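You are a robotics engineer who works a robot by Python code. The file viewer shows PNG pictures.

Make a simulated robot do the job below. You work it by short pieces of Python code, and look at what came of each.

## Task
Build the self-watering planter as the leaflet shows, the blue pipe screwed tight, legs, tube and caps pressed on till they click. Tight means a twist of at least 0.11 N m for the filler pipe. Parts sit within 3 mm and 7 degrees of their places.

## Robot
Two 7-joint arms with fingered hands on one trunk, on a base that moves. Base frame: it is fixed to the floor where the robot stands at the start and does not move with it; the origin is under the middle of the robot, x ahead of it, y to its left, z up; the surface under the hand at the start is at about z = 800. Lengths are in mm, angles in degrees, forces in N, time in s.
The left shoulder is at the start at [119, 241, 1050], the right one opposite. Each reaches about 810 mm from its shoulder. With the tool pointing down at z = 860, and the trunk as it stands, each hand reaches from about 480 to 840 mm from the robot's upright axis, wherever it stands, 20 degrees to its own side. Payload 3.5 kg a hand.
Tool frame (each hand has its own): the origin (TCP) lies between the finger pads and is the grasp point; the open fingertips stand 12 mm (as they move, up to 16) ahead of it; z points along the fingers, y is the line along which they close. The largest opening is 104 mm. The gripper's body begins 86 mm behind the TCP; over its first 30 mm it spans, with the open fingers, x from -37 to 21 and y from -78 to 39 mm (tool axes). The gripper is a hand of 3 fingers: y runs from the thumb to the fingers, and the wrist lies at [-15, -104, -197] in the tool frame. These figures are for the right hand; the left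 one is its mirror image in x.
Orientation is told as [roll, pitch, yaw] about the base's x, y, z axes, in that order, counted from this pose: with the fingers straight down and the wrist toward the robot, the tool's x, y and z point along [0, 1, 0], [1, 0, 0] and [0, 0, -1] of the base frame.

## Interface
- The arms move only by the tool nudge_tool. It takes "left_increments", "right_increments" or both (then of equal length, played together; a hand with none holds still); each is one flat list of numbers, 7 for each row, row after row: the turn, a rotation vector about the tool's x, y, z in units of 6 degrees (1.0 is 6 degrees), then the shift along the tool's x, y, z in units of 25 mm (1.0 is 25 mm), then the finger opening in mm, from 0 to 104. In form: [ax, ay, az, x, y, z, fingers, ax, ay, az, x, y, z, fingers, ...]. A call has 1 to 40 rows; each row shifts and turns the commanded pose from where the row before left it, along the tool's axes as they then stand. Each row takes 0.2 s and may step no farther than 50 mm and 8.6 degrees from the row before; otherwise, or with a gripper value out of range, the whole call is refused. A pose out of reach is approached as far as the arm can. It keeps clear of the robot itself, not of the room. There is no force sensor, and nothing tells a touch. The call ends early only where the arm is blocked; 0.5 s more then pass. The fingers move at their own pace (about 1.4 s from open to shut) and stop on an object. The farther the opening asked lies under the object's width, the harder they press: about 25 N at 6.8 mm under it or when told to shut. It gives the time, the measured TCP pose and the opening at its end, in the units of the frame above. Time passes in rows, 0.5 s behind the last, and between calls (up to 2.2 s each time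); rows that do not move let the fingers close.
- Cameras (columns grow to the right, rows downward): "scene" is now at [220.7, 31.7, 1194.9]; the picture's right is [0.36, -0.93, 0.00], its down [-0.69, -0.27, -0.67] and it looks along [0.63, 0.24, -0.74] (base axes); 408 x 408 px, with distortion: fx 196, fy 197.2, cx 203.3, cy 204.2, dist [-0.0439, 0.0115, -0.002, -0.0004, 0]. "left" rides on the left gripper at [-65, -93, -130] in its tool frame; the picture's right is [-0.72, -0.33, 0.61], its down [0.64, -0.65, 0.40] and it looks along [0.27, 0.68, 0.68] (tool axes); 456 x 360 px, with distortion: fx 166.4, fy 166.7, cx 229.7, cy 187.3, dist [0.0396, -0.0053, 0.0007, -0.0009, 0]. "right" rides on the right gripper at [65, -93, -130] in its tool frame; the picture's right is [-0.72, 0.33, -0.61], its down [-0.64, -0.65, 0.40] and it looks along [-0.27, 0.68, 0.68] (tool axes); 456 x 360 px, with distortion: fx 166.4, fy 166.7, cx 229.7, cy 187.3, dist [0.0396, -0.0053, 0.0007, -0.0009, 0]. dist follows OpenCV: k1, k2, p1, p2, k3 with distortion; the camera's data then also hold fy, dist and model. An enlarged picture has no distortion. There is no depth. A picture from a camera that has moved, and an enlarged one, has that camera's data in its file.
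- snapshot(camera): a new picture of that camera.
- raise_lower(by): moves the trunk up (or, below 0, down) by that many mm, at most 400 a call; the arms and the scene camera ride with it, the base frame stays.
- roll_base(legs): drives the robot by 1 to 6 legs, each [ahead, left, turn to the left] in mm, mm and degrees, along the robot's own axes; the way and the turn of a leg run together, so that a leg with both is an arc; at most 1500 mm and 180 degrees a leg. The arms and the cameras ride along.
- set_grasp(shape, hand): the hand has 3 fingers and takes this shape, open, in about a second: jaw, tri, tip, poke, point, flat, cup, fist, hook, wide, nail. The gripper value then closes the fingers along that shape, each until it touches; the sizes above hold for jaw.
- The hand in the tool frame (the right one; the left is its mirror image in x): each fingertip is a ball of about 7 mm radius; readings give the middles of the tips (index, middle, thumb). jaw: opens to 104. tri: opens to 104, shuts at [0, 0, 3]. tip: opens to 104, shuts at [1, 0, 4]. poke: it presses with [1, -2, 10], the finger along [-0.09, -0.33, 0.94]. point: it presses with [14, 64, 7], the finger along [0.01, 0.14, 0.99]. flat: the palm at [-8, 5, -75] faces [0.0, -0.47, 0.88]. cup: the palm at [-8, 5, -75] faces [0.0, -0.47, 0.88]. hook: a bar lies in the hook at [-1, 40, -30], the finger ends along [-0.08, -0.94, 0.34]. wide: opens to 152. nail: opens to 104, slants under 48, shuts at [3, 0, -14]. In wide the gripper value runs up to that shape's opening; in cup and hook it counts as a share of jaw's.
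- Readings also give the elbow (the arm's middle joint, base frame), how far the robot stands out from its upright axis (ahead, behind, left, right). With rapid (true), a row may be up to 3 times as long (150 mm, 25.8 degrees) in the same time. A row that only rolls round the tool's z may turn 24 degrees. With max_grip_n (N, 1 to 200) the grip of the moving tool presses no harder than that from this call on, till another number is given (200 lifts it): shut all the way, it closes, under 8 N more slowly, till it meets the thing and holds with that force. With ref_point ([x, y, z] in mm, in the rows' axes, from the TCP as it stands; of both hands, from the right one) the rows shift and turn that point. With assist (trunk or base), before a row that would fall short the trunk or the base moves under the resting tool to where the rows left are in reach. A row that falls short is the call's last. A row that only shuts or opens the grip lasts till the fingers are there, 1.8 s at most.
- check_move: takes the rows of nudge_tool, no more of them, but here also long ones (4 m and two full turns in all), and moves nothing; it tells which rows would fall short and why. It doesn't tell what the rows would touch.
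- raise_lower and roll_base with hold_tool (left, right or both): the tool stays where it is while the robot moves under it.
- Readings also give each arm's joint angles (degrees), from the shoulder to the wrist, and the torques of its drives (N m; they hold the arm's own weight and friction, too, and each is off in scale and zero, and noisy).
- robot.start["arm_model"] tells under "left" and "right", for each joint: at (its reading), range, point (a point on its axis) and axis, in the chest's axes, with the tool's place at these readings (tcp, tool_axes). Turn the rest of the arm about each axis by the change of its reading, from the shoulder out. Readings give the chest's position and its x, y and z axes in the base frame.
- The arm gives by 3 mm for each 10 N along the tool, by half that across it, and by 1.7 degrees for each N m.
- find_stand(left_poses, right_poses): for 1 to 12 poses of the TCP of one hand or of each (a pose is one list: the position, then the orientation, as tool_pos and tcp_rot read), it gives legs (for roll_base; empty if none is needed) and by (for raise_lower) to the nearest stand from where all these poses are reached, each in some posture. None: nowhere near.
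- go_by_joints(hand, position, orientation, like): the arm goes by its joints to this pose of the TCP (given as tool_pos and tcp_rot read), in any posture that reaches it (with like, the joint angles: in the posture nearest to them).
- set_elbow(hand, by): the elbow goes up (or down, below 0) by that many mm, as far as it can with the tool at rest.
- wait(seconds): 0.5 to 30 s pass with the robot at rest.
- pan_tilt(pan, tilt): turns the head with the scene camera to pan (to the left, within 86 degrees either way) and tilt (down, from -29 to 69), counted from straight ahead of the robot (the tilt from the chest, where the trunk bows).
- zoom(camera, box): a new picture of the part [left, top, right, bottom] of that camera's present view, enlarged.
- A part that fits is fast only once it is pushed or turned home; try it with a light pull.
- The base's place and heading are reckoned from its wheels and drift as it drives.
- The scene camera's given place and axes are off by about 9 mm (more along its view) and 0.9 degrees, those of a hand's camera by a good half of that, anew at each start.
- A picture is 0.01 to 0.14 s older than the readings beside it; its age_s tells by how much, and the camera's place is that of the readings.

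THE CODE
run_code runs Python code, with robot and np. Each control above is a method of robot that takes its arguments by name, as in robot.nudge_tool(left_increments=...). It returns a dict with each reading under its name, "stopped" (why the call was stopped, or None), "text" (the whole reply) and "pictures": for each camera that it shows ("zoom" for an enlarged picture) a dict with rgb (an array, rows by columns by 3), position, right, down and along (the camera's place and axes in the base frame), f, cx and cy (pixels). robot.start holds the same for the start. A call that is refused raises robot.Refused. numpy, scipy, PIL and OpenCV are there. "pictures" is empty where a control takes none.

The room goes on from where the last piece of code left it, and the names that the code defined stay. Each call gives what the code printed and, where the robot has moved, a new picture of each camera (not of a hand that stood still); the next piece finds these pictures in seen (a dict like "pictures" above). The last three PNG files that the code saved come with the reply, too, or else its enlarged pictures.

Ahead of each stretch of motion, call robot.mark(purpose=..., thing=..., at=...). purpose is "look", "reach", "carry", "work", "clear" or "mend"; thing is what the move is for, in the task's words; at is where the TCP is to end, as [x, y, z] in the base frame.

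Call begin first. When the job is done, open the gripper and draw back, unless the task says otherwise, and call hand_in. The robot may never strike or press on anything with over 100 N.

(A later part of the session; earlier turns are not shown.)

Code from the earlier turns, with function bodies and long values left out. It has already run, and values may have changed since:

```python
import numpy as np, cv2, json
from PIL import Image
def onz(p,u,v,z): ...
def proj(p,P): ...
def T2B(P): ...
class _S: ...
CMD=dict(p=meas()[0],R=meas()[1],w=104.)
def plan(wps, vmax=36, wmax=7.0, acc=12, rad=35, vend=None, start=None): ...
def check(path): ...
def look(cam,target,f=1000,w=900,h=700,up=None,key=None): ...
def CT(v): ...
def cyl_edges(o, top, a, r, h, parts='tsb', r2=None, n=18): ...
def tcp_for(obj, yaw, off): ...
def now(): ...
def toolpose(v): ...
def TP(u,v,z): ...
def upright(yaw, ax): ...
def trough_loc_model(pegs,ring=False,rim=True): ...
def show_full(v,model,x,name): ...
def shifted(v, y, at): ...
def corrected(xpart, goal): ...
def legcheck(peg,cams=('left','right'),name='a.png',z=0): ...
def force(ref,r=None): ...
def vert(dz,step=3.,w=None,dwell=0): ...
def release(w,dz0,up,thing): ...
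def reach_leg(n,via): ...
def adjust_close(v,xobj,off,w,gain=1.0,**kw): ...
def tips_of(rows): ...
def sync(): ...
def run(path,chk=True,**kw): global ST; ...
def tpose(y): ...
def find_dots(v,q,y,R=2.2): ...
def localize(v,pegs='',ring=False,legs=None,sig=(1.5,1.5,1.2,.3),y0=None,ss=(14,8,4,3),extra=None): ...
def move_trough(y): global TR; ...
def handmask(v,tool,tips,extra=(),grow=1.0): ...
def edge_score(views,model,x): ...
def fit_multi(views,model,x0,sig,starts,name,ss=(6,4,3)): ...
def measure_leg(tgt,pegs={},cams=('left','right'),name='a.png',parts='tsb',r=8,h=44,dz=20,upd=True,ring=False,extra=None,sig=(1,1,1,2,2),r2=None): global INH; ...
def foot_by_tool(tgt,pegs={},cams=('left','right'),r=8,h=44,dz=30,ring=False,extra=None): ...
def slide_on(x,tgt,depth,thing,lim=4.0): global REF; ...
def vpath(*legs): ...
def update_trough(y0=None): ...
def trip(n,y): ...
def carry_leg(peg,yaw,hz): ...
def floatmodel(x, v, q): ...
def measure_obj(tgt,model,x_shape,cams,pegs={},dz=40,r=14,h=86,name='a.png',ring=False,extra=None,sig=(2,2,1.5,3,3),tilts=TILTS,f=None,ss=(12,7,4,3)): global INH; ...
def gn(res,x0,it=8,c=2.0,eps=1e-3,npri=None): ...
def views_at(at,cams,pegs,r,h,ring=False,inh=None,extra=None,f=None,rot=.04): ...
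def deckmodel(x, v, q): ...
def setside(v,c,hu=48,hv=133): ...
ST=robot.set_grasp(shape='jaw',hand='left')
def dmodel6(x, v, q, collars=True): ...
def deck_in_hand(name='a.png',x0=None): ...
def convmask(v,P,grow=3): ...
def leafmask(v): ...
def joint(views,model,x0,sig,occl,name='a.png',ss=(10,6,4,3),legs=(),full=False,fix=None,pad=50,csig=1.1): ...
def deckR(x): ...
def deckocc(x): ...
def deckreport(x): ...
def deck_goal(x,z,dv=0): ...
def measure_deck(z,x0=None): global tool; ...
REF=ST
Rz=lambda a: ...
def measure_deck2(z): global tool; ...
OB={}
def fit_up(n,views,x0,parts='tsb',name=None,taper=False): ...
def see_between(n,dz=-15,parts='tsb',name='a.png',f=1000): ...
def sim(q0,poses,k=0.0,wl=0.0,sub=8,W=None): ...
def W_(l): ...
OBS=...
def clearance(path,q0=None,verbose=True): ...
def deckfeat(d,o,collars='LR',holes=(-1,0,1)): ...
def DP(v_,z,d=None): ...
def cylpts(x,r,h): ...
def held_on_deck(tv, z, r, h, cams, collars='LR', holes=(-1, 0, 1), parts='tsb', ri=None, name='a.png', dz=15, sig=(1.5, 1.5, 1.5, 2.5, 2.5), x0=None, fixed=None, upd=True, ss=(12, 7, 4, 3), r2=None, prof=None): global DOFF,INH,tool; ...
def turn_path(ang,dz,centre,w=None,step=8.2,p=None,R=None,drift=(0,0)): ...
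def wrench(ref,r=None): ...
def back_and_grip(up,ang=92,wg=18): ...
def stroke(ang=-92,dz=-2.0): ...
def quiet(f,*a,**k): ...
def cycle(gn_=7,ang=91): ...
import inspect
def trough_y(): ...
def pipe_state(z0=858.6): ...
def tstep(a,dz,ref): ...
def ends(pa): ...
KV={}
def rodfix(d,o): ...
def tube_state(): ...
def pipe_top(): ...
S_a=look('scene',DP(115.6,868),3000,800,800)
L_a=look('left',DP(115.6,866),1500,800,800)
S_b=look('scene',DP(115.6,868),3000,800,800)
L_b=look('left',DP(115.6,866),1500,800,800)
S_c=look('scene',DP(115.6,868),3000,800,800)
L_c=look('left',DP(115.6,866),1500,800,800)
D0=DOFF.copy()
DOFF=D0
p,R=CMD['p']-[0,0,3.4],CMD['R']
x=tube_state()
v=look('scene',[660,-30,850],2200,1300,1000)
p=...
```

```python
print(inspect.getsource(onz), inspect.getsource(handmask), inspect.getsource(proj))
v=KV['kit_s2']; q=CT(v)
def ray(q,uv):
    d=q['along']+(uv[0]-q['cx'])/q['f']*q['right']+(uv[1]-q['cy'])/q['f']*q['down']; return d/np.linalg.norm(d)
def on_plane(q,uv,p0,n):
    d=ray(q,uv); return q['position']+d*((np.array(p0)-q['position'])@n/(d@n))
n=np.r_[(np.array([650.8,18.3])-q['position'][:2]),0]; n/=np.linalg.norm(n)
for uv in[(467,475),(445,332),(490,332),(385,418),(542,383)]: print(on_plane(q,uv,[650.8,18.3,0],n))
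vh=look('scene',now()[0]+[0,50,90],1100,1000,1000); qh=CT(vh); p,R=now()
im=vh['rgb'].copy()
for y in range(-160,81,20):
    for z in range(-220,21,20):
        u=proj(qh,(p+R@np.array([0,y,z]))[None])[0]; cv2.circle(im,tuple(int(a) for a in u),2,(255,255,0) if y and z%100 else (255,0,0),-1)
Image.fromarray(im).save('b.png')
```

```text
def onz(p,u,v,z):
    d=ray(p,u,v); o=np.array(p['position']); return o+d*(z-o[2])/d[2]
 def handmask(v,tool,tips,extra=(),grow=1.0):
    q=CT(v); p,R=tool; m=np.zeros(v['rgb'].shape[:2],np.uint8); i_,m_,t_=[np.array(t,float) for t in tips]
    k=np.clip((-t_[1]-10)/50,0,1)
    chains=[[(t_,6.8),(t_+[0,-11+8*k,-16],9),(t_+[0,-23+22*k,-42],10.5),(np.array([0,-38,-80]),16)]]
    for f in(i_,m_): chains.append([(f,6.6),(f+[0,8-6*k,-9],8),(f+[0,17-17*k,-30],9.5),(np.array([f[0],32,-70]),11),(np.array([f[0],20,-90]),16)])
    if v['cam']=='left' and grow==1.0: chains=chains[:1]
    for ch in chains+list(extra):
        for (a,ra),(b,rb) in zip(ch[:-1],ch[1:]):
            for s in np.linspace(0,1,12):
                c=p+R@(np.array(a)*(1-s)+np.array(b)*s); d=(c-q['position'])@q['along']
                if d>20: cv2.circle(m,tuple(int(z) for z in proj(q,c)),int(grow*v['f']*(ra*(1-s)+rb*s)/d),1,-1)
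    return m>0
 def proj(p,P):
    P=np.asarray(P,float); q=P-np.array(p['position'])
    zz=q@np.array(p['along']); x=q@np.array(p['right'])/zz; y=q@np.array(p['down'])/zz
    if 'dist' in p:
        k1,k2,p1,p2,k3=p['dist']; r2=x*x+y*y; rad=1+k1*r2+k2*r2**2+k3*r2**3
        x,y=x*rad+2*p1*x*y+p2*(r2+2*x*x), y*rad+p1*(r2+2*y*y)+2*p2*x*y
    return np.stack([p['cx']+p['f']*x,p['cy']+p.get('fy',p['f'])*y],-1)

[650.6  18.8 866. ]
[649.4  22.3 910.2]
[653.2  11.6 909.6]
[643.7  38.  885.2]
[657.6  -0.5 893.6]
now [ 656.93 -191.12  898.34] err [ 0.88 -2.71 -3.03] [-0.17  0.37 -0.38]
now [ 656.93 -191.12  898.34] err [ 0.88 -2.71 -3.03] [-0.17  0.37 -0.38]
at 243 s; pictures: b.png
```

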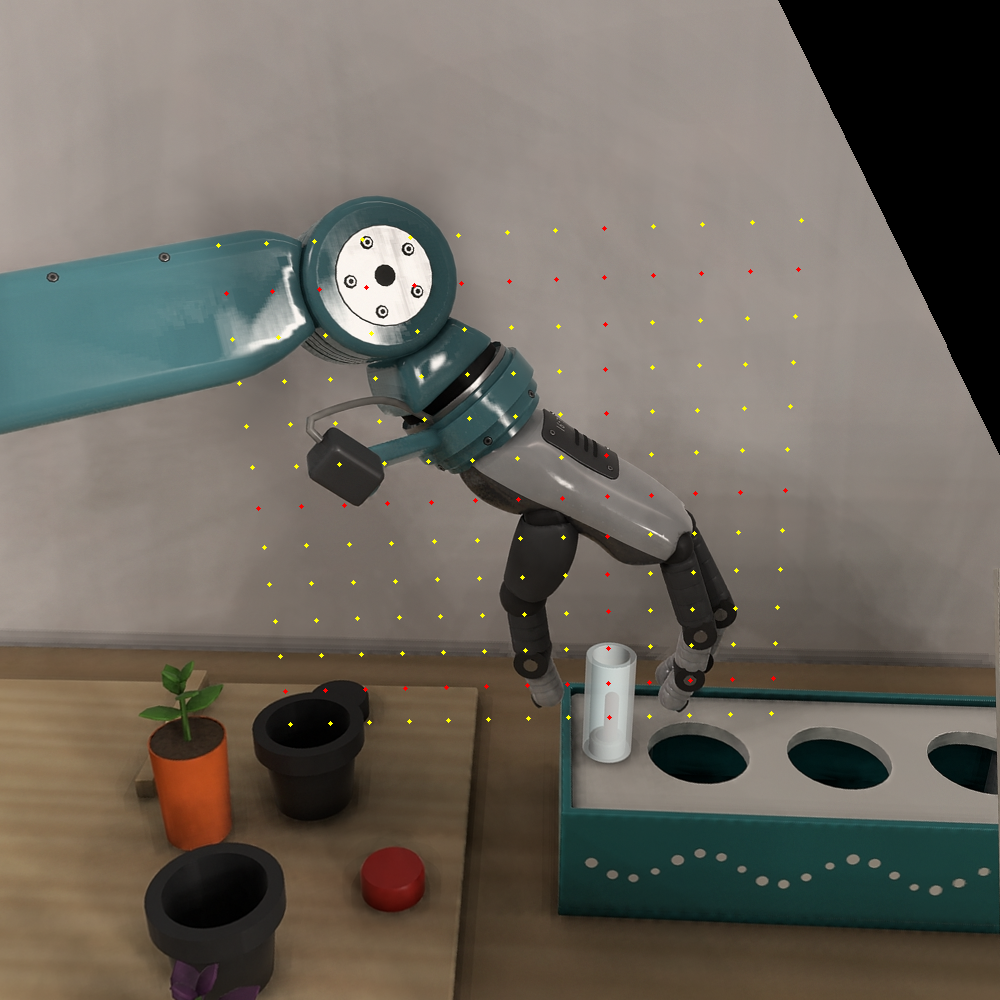

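```python
def ray(p,u,v=None):
    if v is None: u,v=u
    x,y=(u-p['cx'])/p['f'],(v-p['cy'])/p.get('fy',p['f'])
    if 'dist' in p: x,y=cv2.undistortPoints(np.array([[[x,y]]],float),np.eye(3),np.array(p['dist'],float))[0,0]
    d=np.array(p['along'])+x*np.array(p['right'])+y*np.array(p['down']); return d/np.linalg.norm(d)
for k in('orange','green','purple'): OBS[k]=OBS[k][:2]+(22,911)
BIAS=np.array([1.0,-2.7,-3.0])
yaw=-90; g=tcp_for([*OB['red'][:2],824],yaw,(2.5,-.3,0))-BIAS; p=CMD['p']
pa=plan([(p+[0,0,42],None,None),(g+[0,0,108],yaw,48),(g,None,None)],rad=[16,45],vend=8)
robot.mark(purpose='reach',thing='red cap',at=list(T2B(g-[0,0,5])))
clearance(pa); run(pa); v,x=see_between('red',dz=-5); print(x); print(toolpose(v)[1].T@(x[:3]-toolpose(v)[0]))
```

```text
clear [(('cam', 'purple'), 53), (('wrist', 'orange'), 55), (('cam', 'orange'), 66)] min elbow z 970 max joint step 6 end q [-31.  67.  56. 118. 100. -72. -36.]
t 245.8 tcp [609.5 -88.5 825.2] yaw -89.8 err [ 2.5 -3.8 -1.8] [-0.2 -0.2  0.2] w 45.5 elbow [446.8 232.1 992. ] stopped None
  q [-41.6, 70.4, 61.9, 117.2, 103.1, -65.8, -36.5] tq [2.08, 3.67, 7.64, 0.72, 0.46, 0.59, 0.07] tips [[-6.8, 31.1, 3.5], [11.4, 31.3, 3.9], [0.0, -31.7, 4.5]] chest [127.5, -130.6, 1052.0] [40.4, -82.8, -30.8]
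fit [612.31 -87.44 820.1   15.28  11.83] sd [0.12 0.19 0.29 0.01 0.01] n 68 med 0.73
[612.3 -87.4 820.1  15.3  11.8]
[ 2.2 -0.1  5.4]
at 246 s; pictures: scene, left, a.png
```

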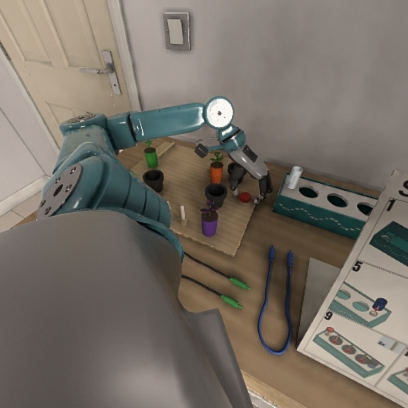

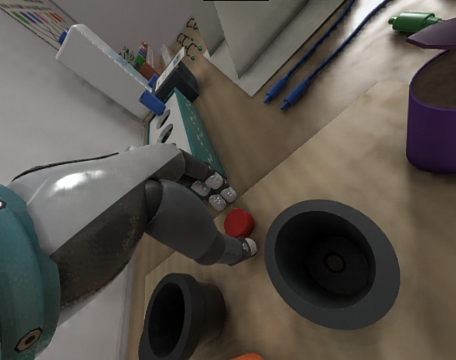

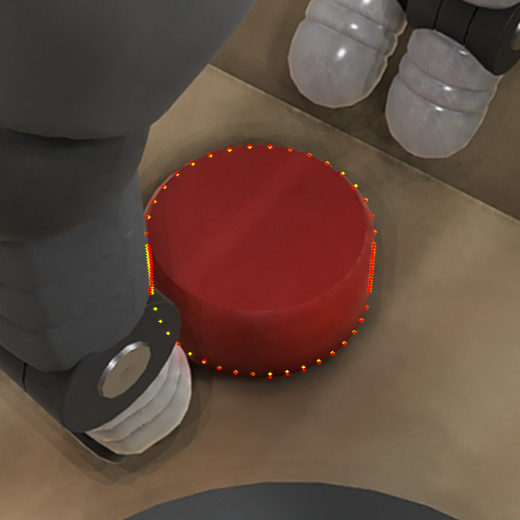

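```python
KV['potC_l']=look('left',[557,-19,840],500,900,900); KV['potB_l']=look('left',[679,-36,840],600,900,900)
for k in('potC_l','potB_l'): KV[k]['mask']=handmask(KV[k],now(),ST['left_fingertips'],grow=1.05)
adjust_close(v,x[:3],(2.4,-.2,1.0),18,max_grip_n=15)
v2,x2=see_between('red',dz=-5); tl=toolpose(v2); INH=(tl[1].T@(x2[:3]-[0,0,11.8]-tl[0]),tl[1].T@np.array([0,0,1.])); print(INH)
vs_=look('scene',[610,-87,825],4500,800,600); Image.fromarray(vs_['rgb']).save('b.png'); Image.fromarray(KV['potC_l']['rgb']).save('c.png')
```

```text
now [610.1  -87.59 825.53] err [ 3.01 -2.89 -1.47] [-0.13 -0.11  0.27]
now [610.1  -87.59 825.53] err [ 3.01 -2.89 -1.47] [-0.13 -0.11  0.27]
obj in tool [ 2.2 -0.1  5.4] shift [-0.2 -0.1 -4.4]
t 247.2 tcp [609.3 -87.7 821.2] yaw -89.8 err [ 2.4 -2.9 -1.4] [-0.2 -0.2  0.2] w 24.2 elbow [447.7 231.5 990.7] stopped None
  q [-41.7, 70.0, 61.4, 117.3, 102.8, -65.4, -37.0] tq [2.35, 3.64, 7.68, 0.58, 0.52, 0.53, 0.09] tips [[-6.3, 18.4, 4.0], [11.0, 20.2, 3.7], [0.0, -18.9, 3.0]] chest [127.5, -130.6, 1052.0] [40.4, -82.8, -30.8]
fit [611.39 -89.02 821.6   15.28  11.82] sd [0.32 0.6  0.93 0.01 0.01] n 23 med 0.41
(array([ 2.7,  1. , 11.7]), array([ 0.,  0., -1.]))
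at 247 s; pictures: scene, left, a.png, b.png, c.png
```

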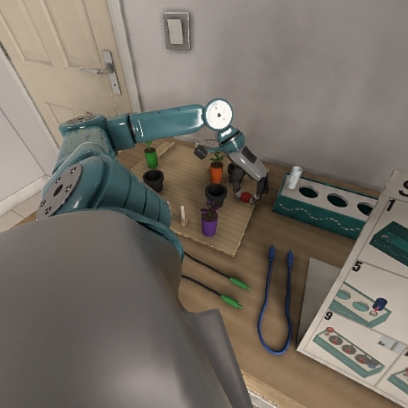

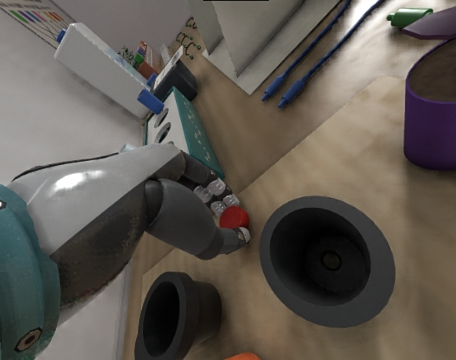

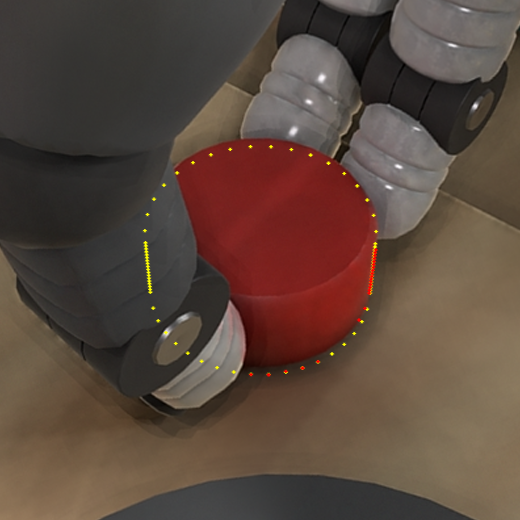

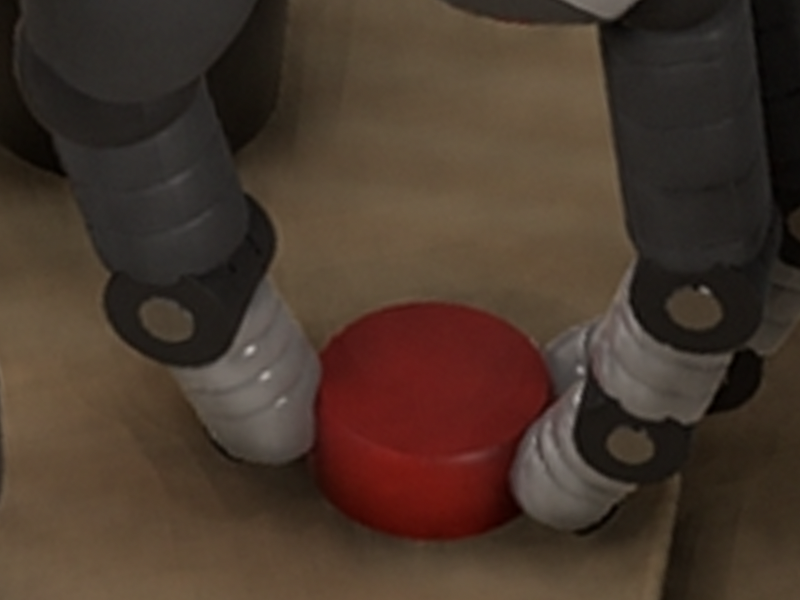

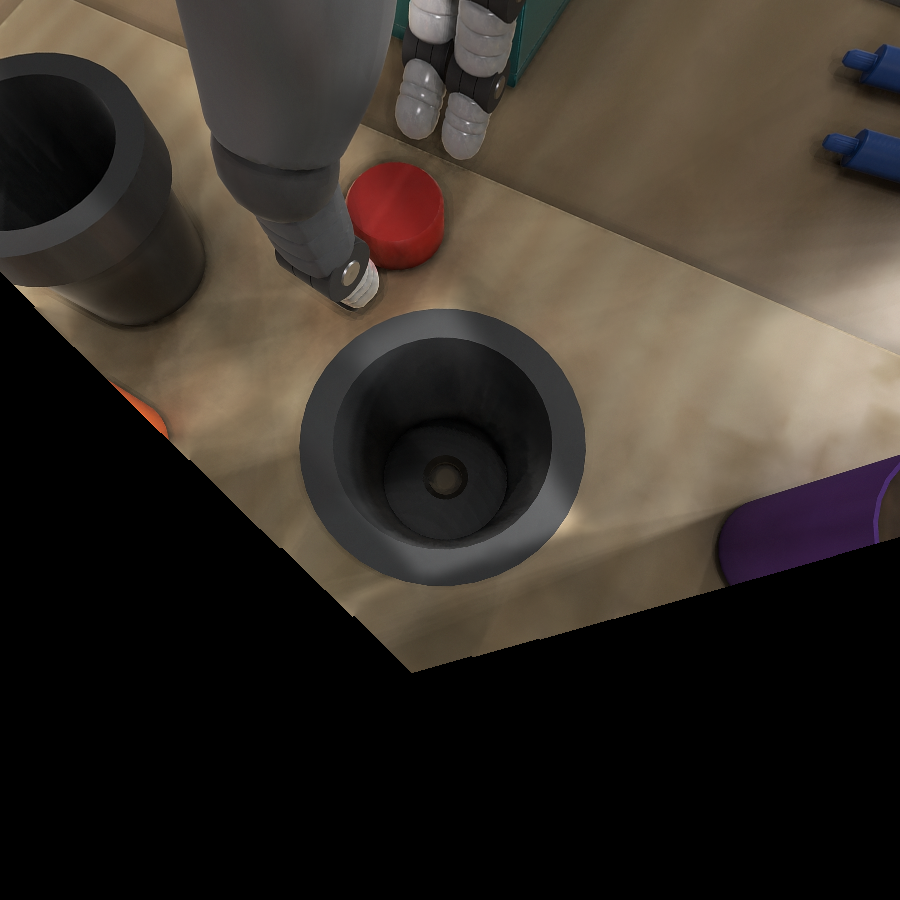

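```python
INH=(np.array([2.5,0,11.5]),np.array([0,0,-1.]))
TT=DP(115.6,913.0)+[.3,.2,0]
p=CMD['p']; c=tcp_for(TT+[0,0,9],-90,INH[0])-BIAS
pa=plan([(p+[0,0,60],None,None),(c+[-28,62,14],None,None),(c+[0,0,12],None,None),(c,None,None)],rad=[25,35,8],vend=6)
robot.mark(purpose='carry',thing='red cap',at=list(T2B(c-[0,0,18])))
clearance(pa); run(pa)
def tubefix(d,o):
    return [cyl_edges(o,DP(115.6,913.0,d)+[.3,.2,0],np.array([0,0,1.]),12.2,54.3,'sb',n=22)]
x,V_=held_on_deck(115.6,913,15.3,11.8,('left','scene'),collars='',holes=(0,1),dz=-10,sig=(2,2,2,3,3),ss=(16,10,6,4,3),fixed=tubefix)
```

```text
clear [(('cam', 'purple'), 55), (('wrist', 'orange'), 59), (('cam', 'orange'), 68)] min elbow z 987 max joint step 6 end q [-30.  97.  58. 101. 114. -67. -27.]
t 249.6 tcp [ 656.5 -190.7  933.4] yaw -89.9 err [ 1.6 -1.8 -3.1] [-0.1  0.1  0.1] w 23.7 elbow [ 529.8  146.2 1073.7] stopped None
  q [-39.4, 97.3, 68.8, 100.7, 112.5, -68.2, -26.5] tq [5.35, 4.42, 8.14, -0.66, 0.37, 0.73, 0.06] tips [[-5.4, 17.8, 4.3], [10.5, 19.4, 4.0], [0.1, -20.0, 3.4]] chest [127.8, -130.7, 1051.5] [40.4, -82.8, -30.8]
joint [ 658.75 -191.45  924.54   -1.06   -0.3     0.4     0.88   -0.17] sd [0.12 0.13 0.12 0.41 0.59 0.1  0.07 0.05] 
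  troughyaw 0.08 cams [ 1.09 -0.48  0.28  0.23  0.01  0.28] med 0.25 [(169, 106, 0), (176, 97, 14)]
in hand [ 2.9  0.9 10.8] [-1.3  0.4] foot-target [ 0.7  0.4 11.5] tilt [-1.1 -0.3] tool-cmd [ 1.  -1.6 -1.2]
at 250 s; pictures: scene, left, a.png
```

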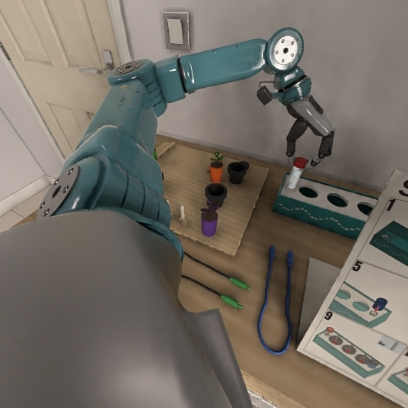

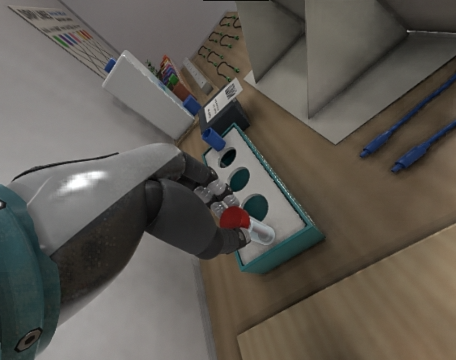

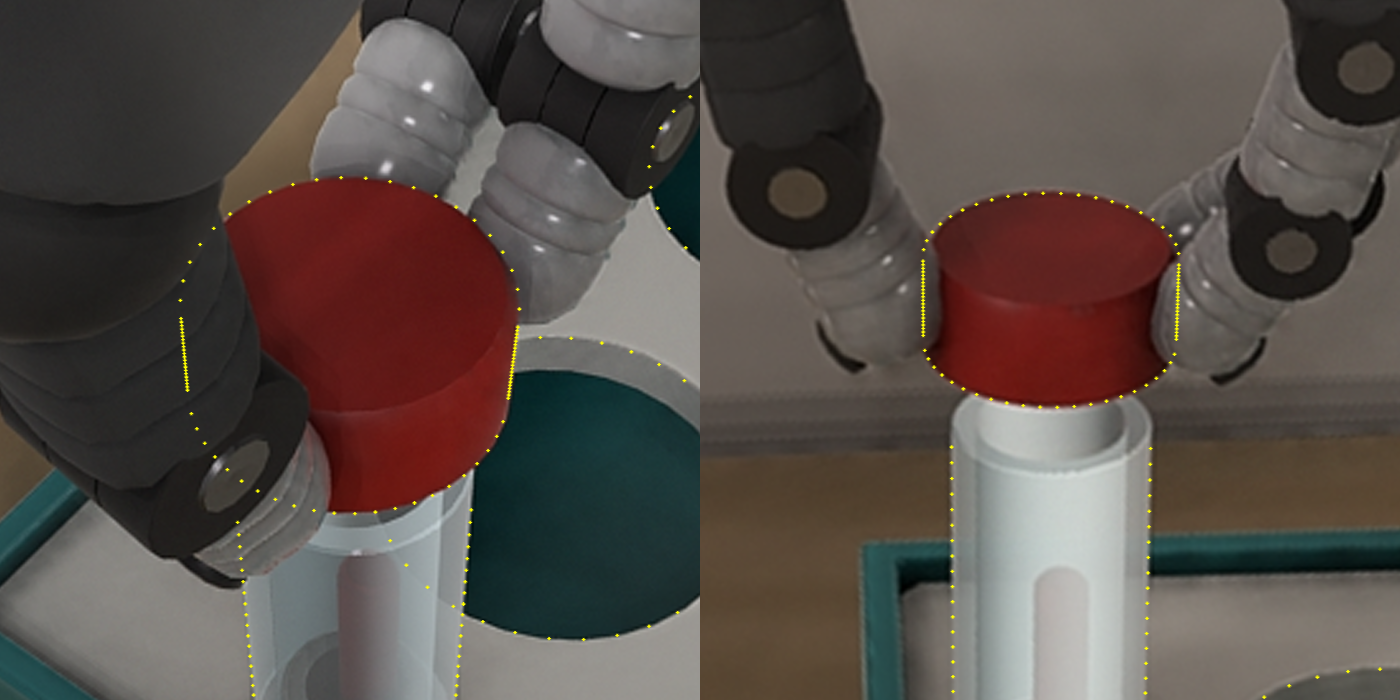

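```python
def cap_fit(): return held_on_deck(115.6,913,15.3,11.8,('left','scene'),collars='',holes=(0,1),dz=-10,sig=(1.5,1.5,1.5,2,2),ss=(12,7,4,3),fixed=tubefix)
TT=lambda z: DP(115.6,z)+[.3,.2,0]
q=CMD['p']+TT(915.5)-x[:3]; p=CMD['p']
run([(p+(q-p)*t,CMD['R'],CMD['w']) for t in(.6,1)],max_grip_n=20)
x,V_=cap_fit(); e=x[:3]-TT(913); print(e)
if np.hypot(*e[:2])<1.3 and np.abs(x[3:5]).max()<3:
    ok=slide_on(x,TT(913),4.0,'red cap'); x,V_=cap_fit()
```

```text
t 250.4 tcp [ 656.  -192.7  926.4] yaw -89.9 err [ 1.6 -3.5 -1.1] [-0.1  0.1  0.1] w 22.5 elbow [ 529.4  150.7 1069.1] stopped None
  q [-40.0, 96.9, 67.9, 101.5, 112.0, -66.7, -26.7] tq [5.42, 3.64, 8.08, -0.34, 0.37, 0.72, 0.11] tips [[-5.9, 17.1, 4.0], [10.5, 19.4, 4.0], [0.1, -20.0, 3.4]] chest [127.8, -130.7, 1051.5] [40.4, -82.8, -30.8]
joint [ 658.03 -191.74  915.05   -2.12   -0.44    0.29    0.89   -0.16] sd [0.12 0.14 0.12 0.41 0.61 0.1  0.07 0.05] 
  troughyaw 0.14 cams [ 0.74 -0.75 -0.25  0.31  0.01  0.3 ] med 0.28 [(152, 101, 0), (171, 97, 14)]
in hand [ 3.2  0.9 11. ] [-2.2  0.4] foot-target [0.1 0.1 2.1] tilt [-2.1 -0.4] tool-cmd [ 0.5 -1.8 -1.4]
[-0.2 -0.1  2.1]
t 251.4 tcp [ 655.6 -192.6  921.1] yaw -89.9 err [ 1.  -3.6 -0.3] [-0.1  0.1  0.1] w 22.6 elbow [ 528.6  149.3 1071.3] stopped None
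  q [-40.4, 96.8, 67.4, 101.9, 111.8, -65.8, -26.7] tq [5.28, 4.49, 8.15, -0.75, 0.46, 0.69, 0.06] tips [[-5.2, 18.3, 4.7], [10.5, 19.4, 4.0], [0.3, -19.7, 3.0]] chest [127.8, -130.7, 1051.5] [40.4, -82.8, -30.8]
F [0.  0.4 0. ]
joint [ 657.09 -192.48  910.07   -2.73   -0.34   -0.21    0.42   -0.04] sd [0.12 0.14 0.12 0.42 0.62 0.1  0.07 0.05] 
  troughyaw 0.00 cams [ 1.98 -0.32 -1.25  0.16 -0.09  0.47] med 0.39 [(150, 113, 0), (167, 97, 14)]
in hand [ 3.5  1.  11.3] [-2.8  0.3] foot-target [-0.1 -0.2 -2.9] tilt [-2.7 -0.3] tool-cmd [-1.  -2.4 -0.1]
at 251 s; pictures: scene, left, a.png
```

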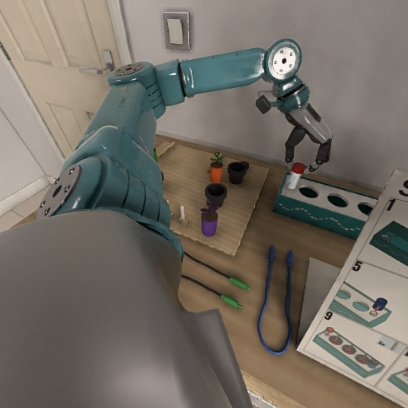

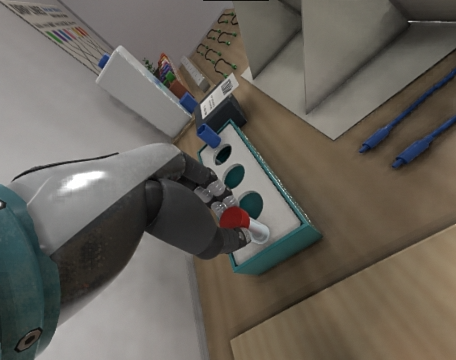

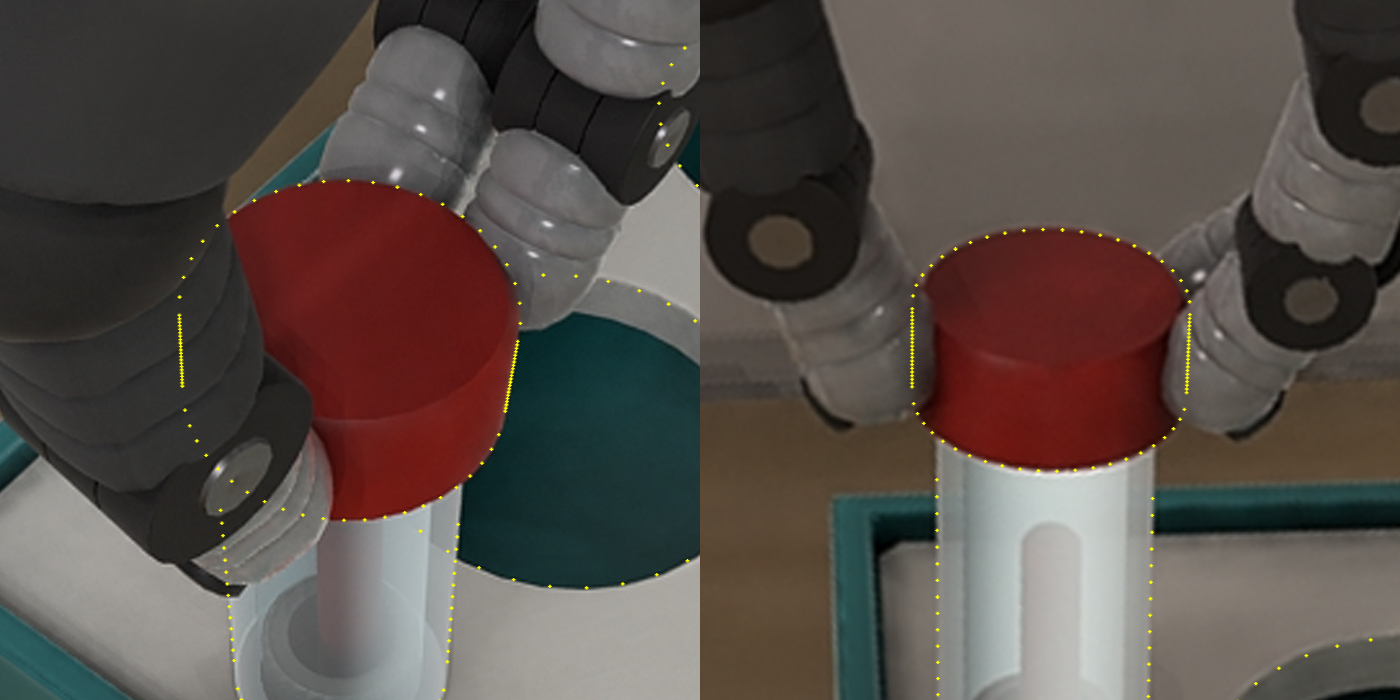

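```python
def cap_state():
    x,V_=quiet(cap_fit); print('  foot z %.2f'%x[2],'off',(x[:3]-TT(0))[:2],'tilt',x[3:5],'in hand',INH[0],'deck',DOFF,'F',force(REF)); return x
robot.mark(purpose='work',thing='red cap',at=list(T2B(CMD['p']-[0,0,6])))
p,R,w=CMD['p'],CMD['R'],CMD['w']
quiet(run,[(p+[.8,.3,-3],R,w),(p+[.8,.3,-6],R,w),(p+[.8,.3,-9],R,w)])
INH=(INH[0]-[0,0,.5],np.array([0,0,-1.])); x=cap_state()
```

```text
foot z 905.64 off [ 0.5 -0.4] tilt [-2.4  0.1] in hand [3.5 1.  9.8] deck [-0.2  0.4 -0. ] F [-0.1 -0.4  8.3]
at 252 s; pictures: scene, left, a.png
```

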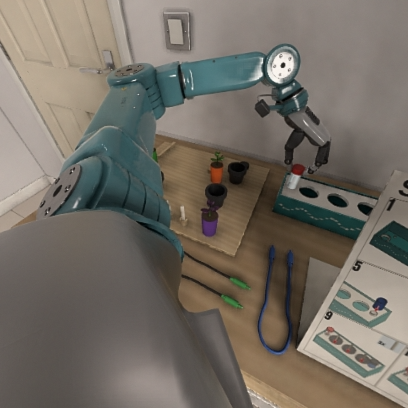

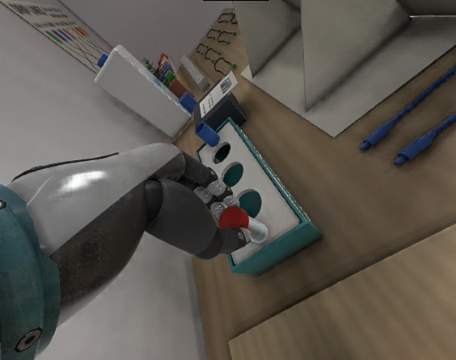

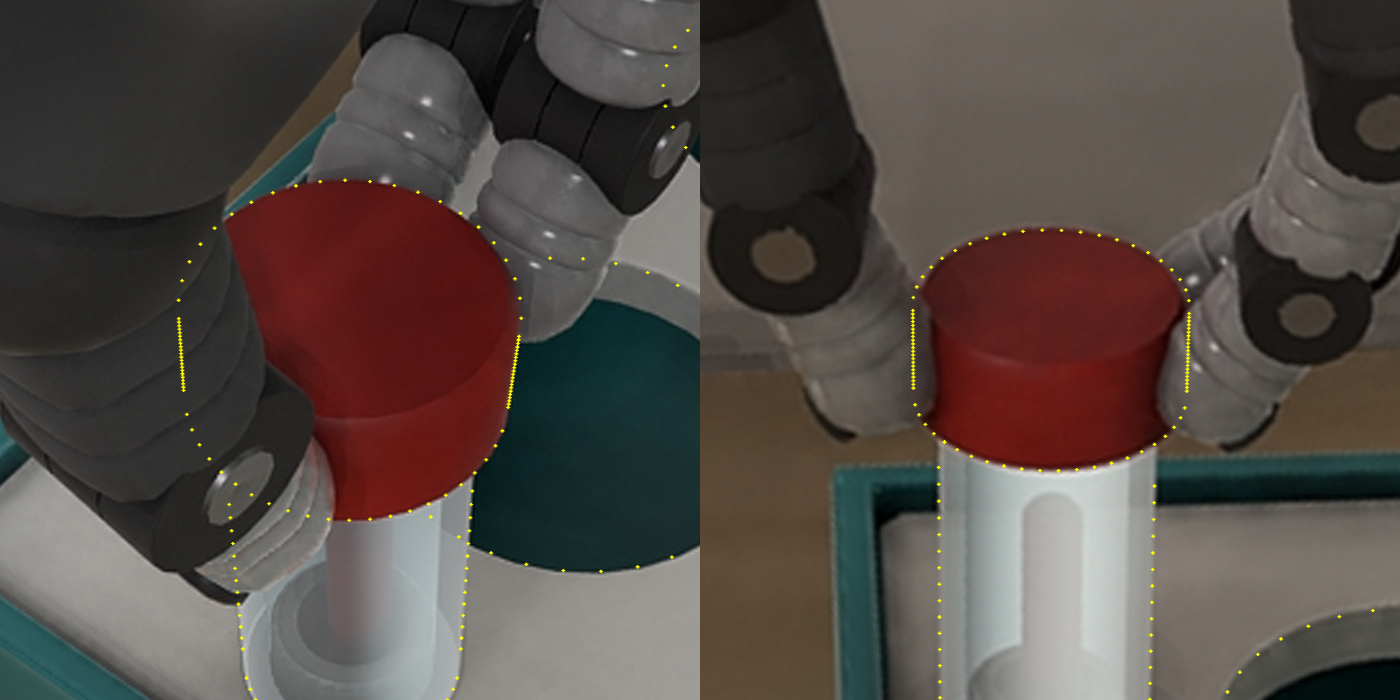

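```python
quiet(run,vert(-4.5,2.3)); x=cap_state()
```

```text
foot z 904.99 off [ 0.  -0.2] tilt [-1.3  0.6] in hand [3.3 0.7 9.2] deck [-0.2  0.2 -0. ] F [-1.2  0.7 14.4]
at 253 s; pictures: scene, a.png
```

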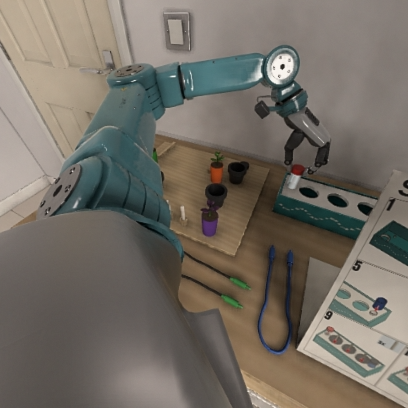

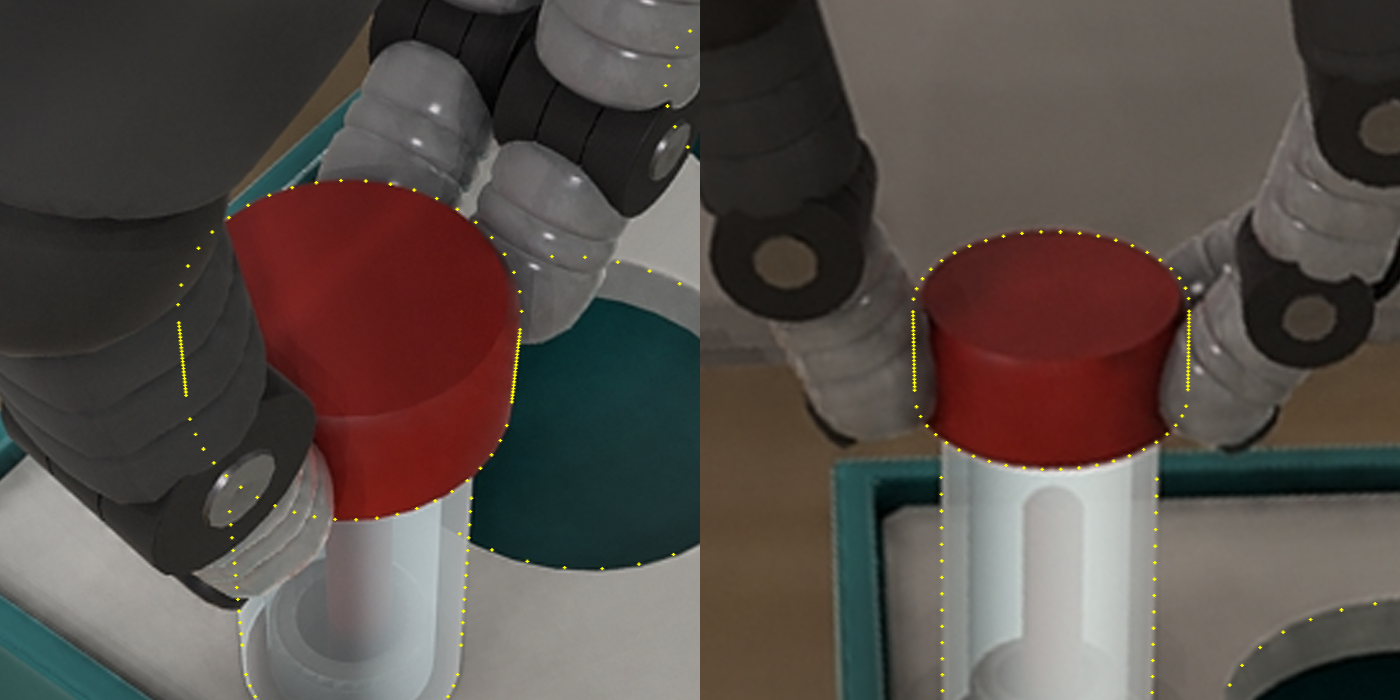

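```python
S_a=look('scene',DP(115.6,880),3000,800,800)
quiet(run,vpath((-2,2),(0,1),(13.0,3.3))); print(force(REF))
S_b=look('scene',DP(115.6,880),3000,800,800)
Image.fromarray(np.hstack([S_a['rgb'],S_b['rgb']])).save('b.png')
def flow(a,b,boxes):
    out=[]
    for (x0,y0,x1,y1) in boxes:
        A=cv2.cvtColor(a['rgb'],cv2.COLOR_RGB2GRAY).astype(np.float32); B=cv2.cvtColor(b['rgb'],cv2.COLOR_RGB2GRAY).astype(np.float32); m=30
        r=cv2.matchTemplate(B[max(y0-m,0):y1+m,max(x0-m,0):x1+m],A[y0:y1,x0:x1],cv2.TM_CCOEFF_NORMED); _,mx,_,l=cv2.minMaxLoc(r); out.append((l[0]-min(m,x0),l[1]-min(m,y0),round(mx,2)))
    return out
print(flow(S_a,S_b,[(390,215,460,330),(530,440,760,620),(300,660,600,760)]))
```

```text
[ 0.2 -3.  -1.1]
[(-10, -10, 0.99), (-4, 0, 1.0), (-1, 1, 0.99)]
at 256 s; pictures: scene, left, b.png
```

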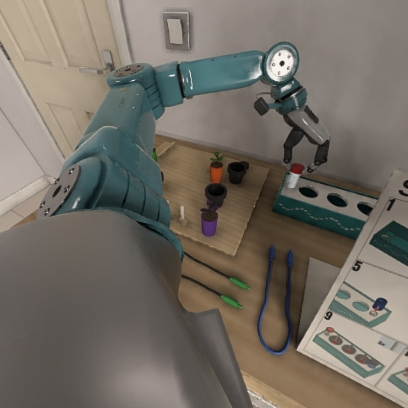

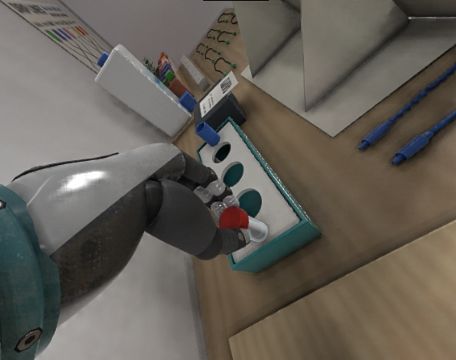

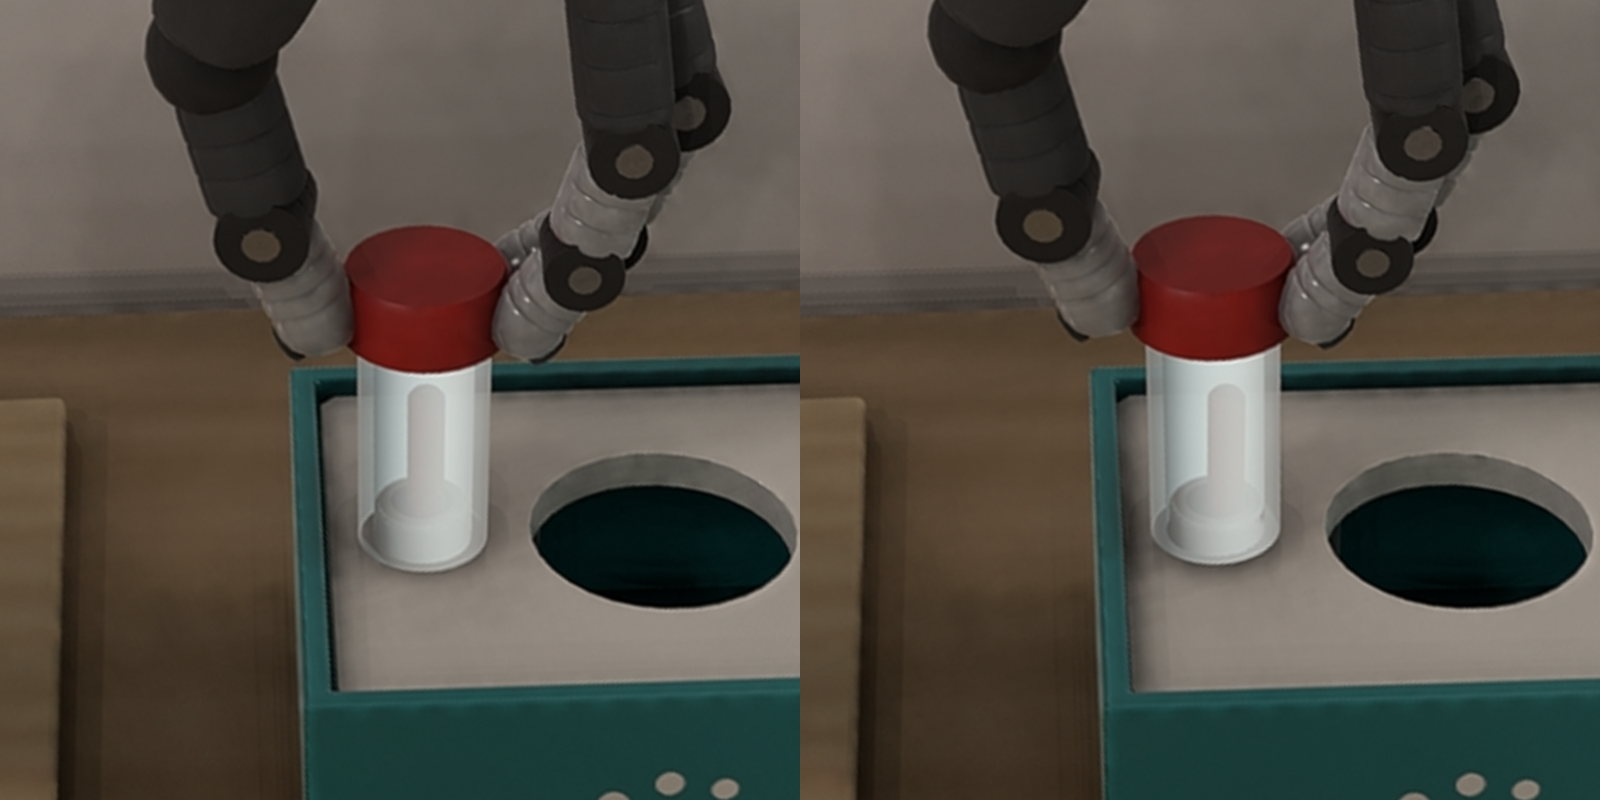

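```python
L_b=look('left',DP(115.6,866),1800,800,800); S_c=look('scene',DP(115.6,866),6000,800,800)
Image.fromarray(np.hstack([L_b['rgb'],S_c['rgb']])).save('b.png')
def capped(x,a,o): return [cyl_edges(o,x[:3]+a*46,a,12.2,46,'sb',n=24),cyl_edges(o,x[:3]+a*58.1,a,15.3,11.8,'tsb',n=18)]
def both_fit(x0=None,col=''): 
    return held_on_deck(115.6,866.5,15.3,58.1,('left','scene'),collars=col,holes=(0,1),dz=25,sig=(1.5,1.5,2,2,2),ss=(12,7,4,3),prof=capped,x0=x0)
x,V_=both_fit(np.r_[DP(115.6,860.5),0,1]); print(x, force(REF), wrench(REF))
```

```text
joint [ 657.45 -191.1   860.55    1.25    0.89    0.1     1.02   -0.03] sd [0.12 0.09 0.12 0.1  0.12 0.11 0.09 0.08] 
  troughyaw 0.08 cams [ 1.31  0.77 -0.78  0.17  0.06  0.41] med 0.34 [(152, 103, 0), (176, 95, 14)]
in hand [ 2.2  1.2 55.9] [ 1.1 -0.7] foot-target [-0.   0.6 -6. ] tilt [1.3 0.9] tool-cmd [-0.  -1.  -2.5]
[ 657.4 -191.1  860.5    1.3    0.9] [ 0.2 -3.  -1.1] [-0.1 -2.7 -1.2 -0.1 -0.   0.1]
at 256 s; pictures: b.png, a.png
```

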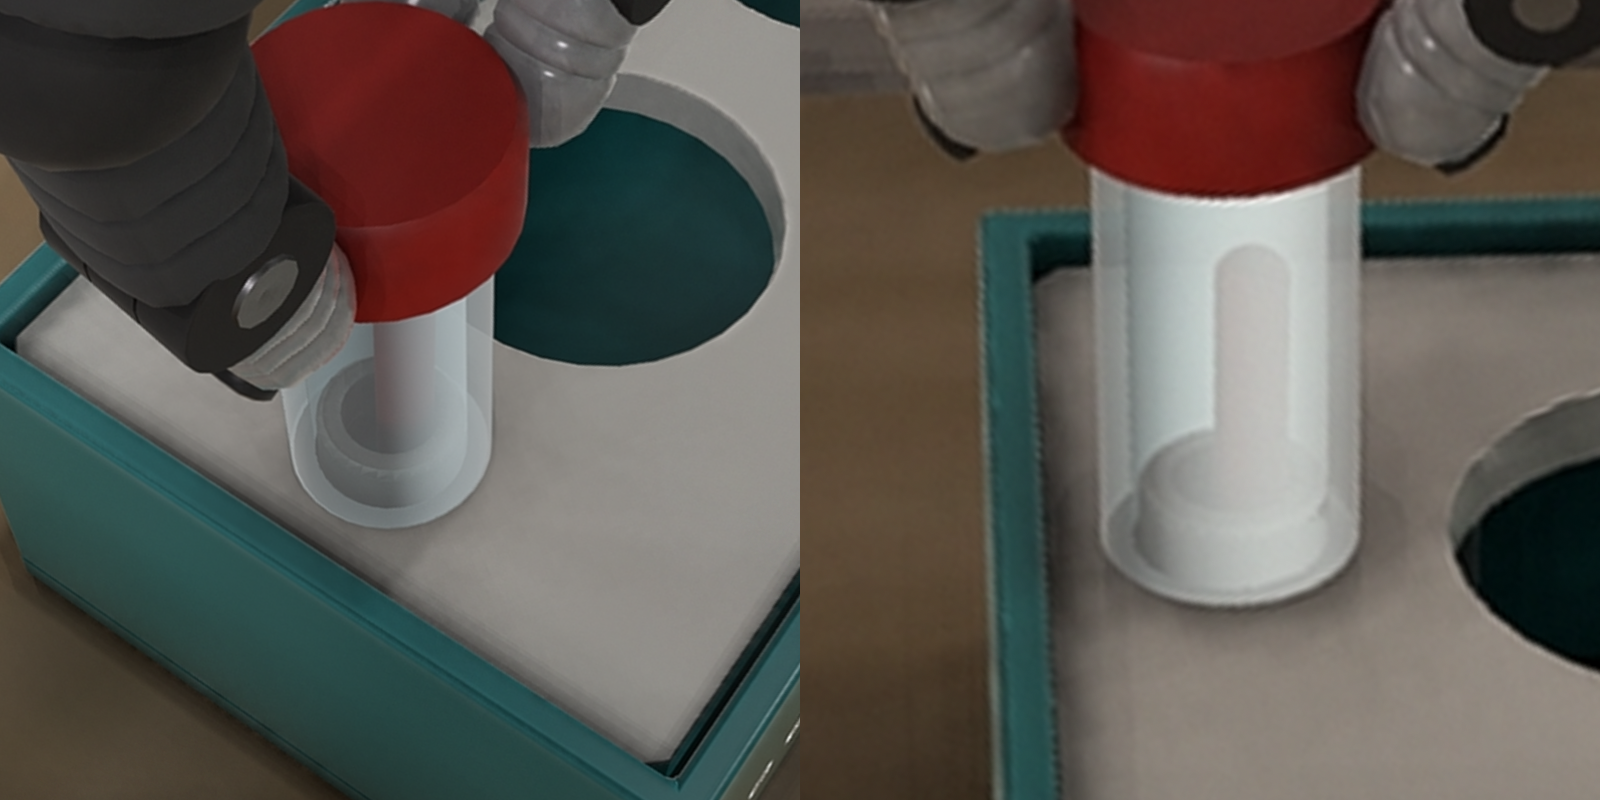

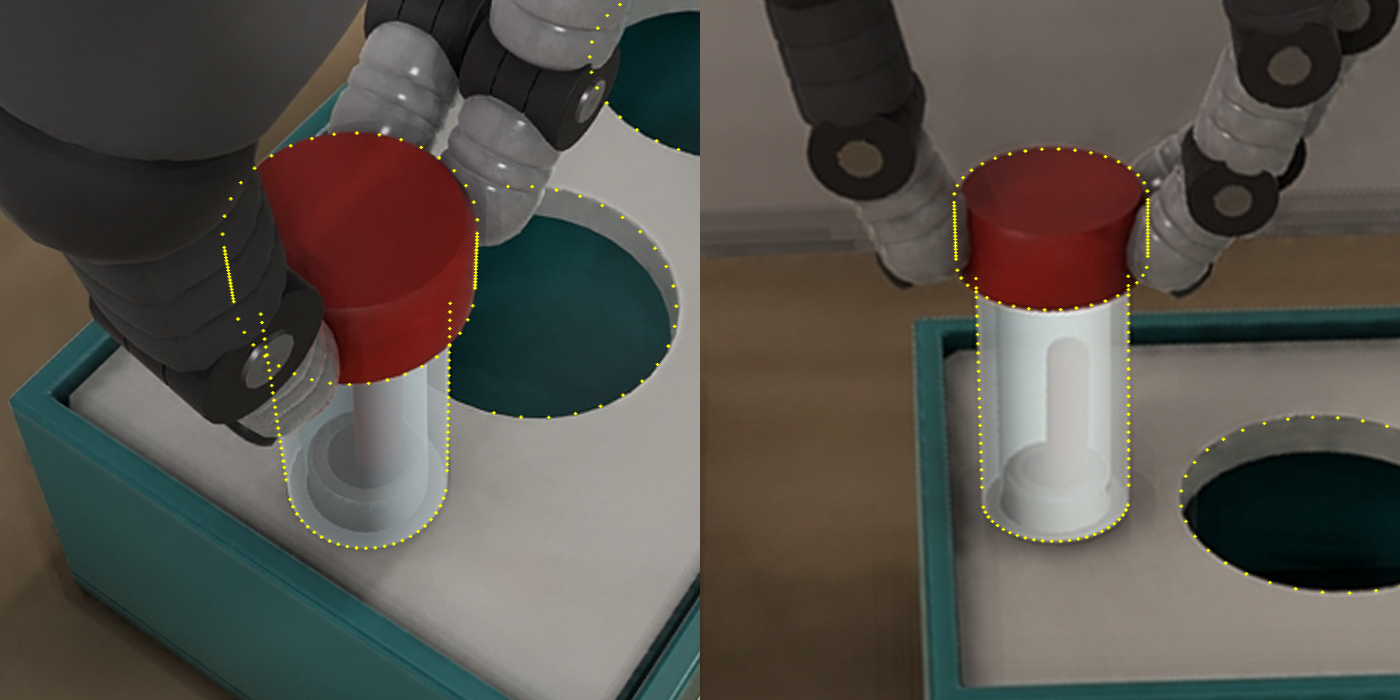

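```python
robot.mark(purpose='mend',thing='clear tube',at=list(T2B(CMD['p']+[0,0,13])))
p,R,w=CMD['p'],CMD['R'],CMD['w']
quiet(run,[(p+[-.5,-1.0,3],R,w),(p+[-.5,-1.0,6],R,w),(p+[-.5,-1.0,8.5],R,w)]); print(force(REF))
x,V_=both_fit()
```

```text
[ 0.2  0.2 -0.4]
joint [ 655.5  -189.65  869.47    0.74   -1.42    0.05    1.01   -0.05] sd [0.12 0.09 0.12 0.1  0.13 0.11 0.09 0.08] 
  troughyaw 0.11 cams [ 2.06 -0.32  0.25  0.19  0.12  0.38] med 0.34 [(147, 101, 0), (172, 94, 14)]
in hand [ 2.5 -1.  55.6] [0.6 1.5] foot-target [-1.9  2.1  3. ] tilt [ 0.7 -1.4] tool-cmd [-1.7 -0.9 -2.3]
at 257 s; pictures: scene, left, a.png
```

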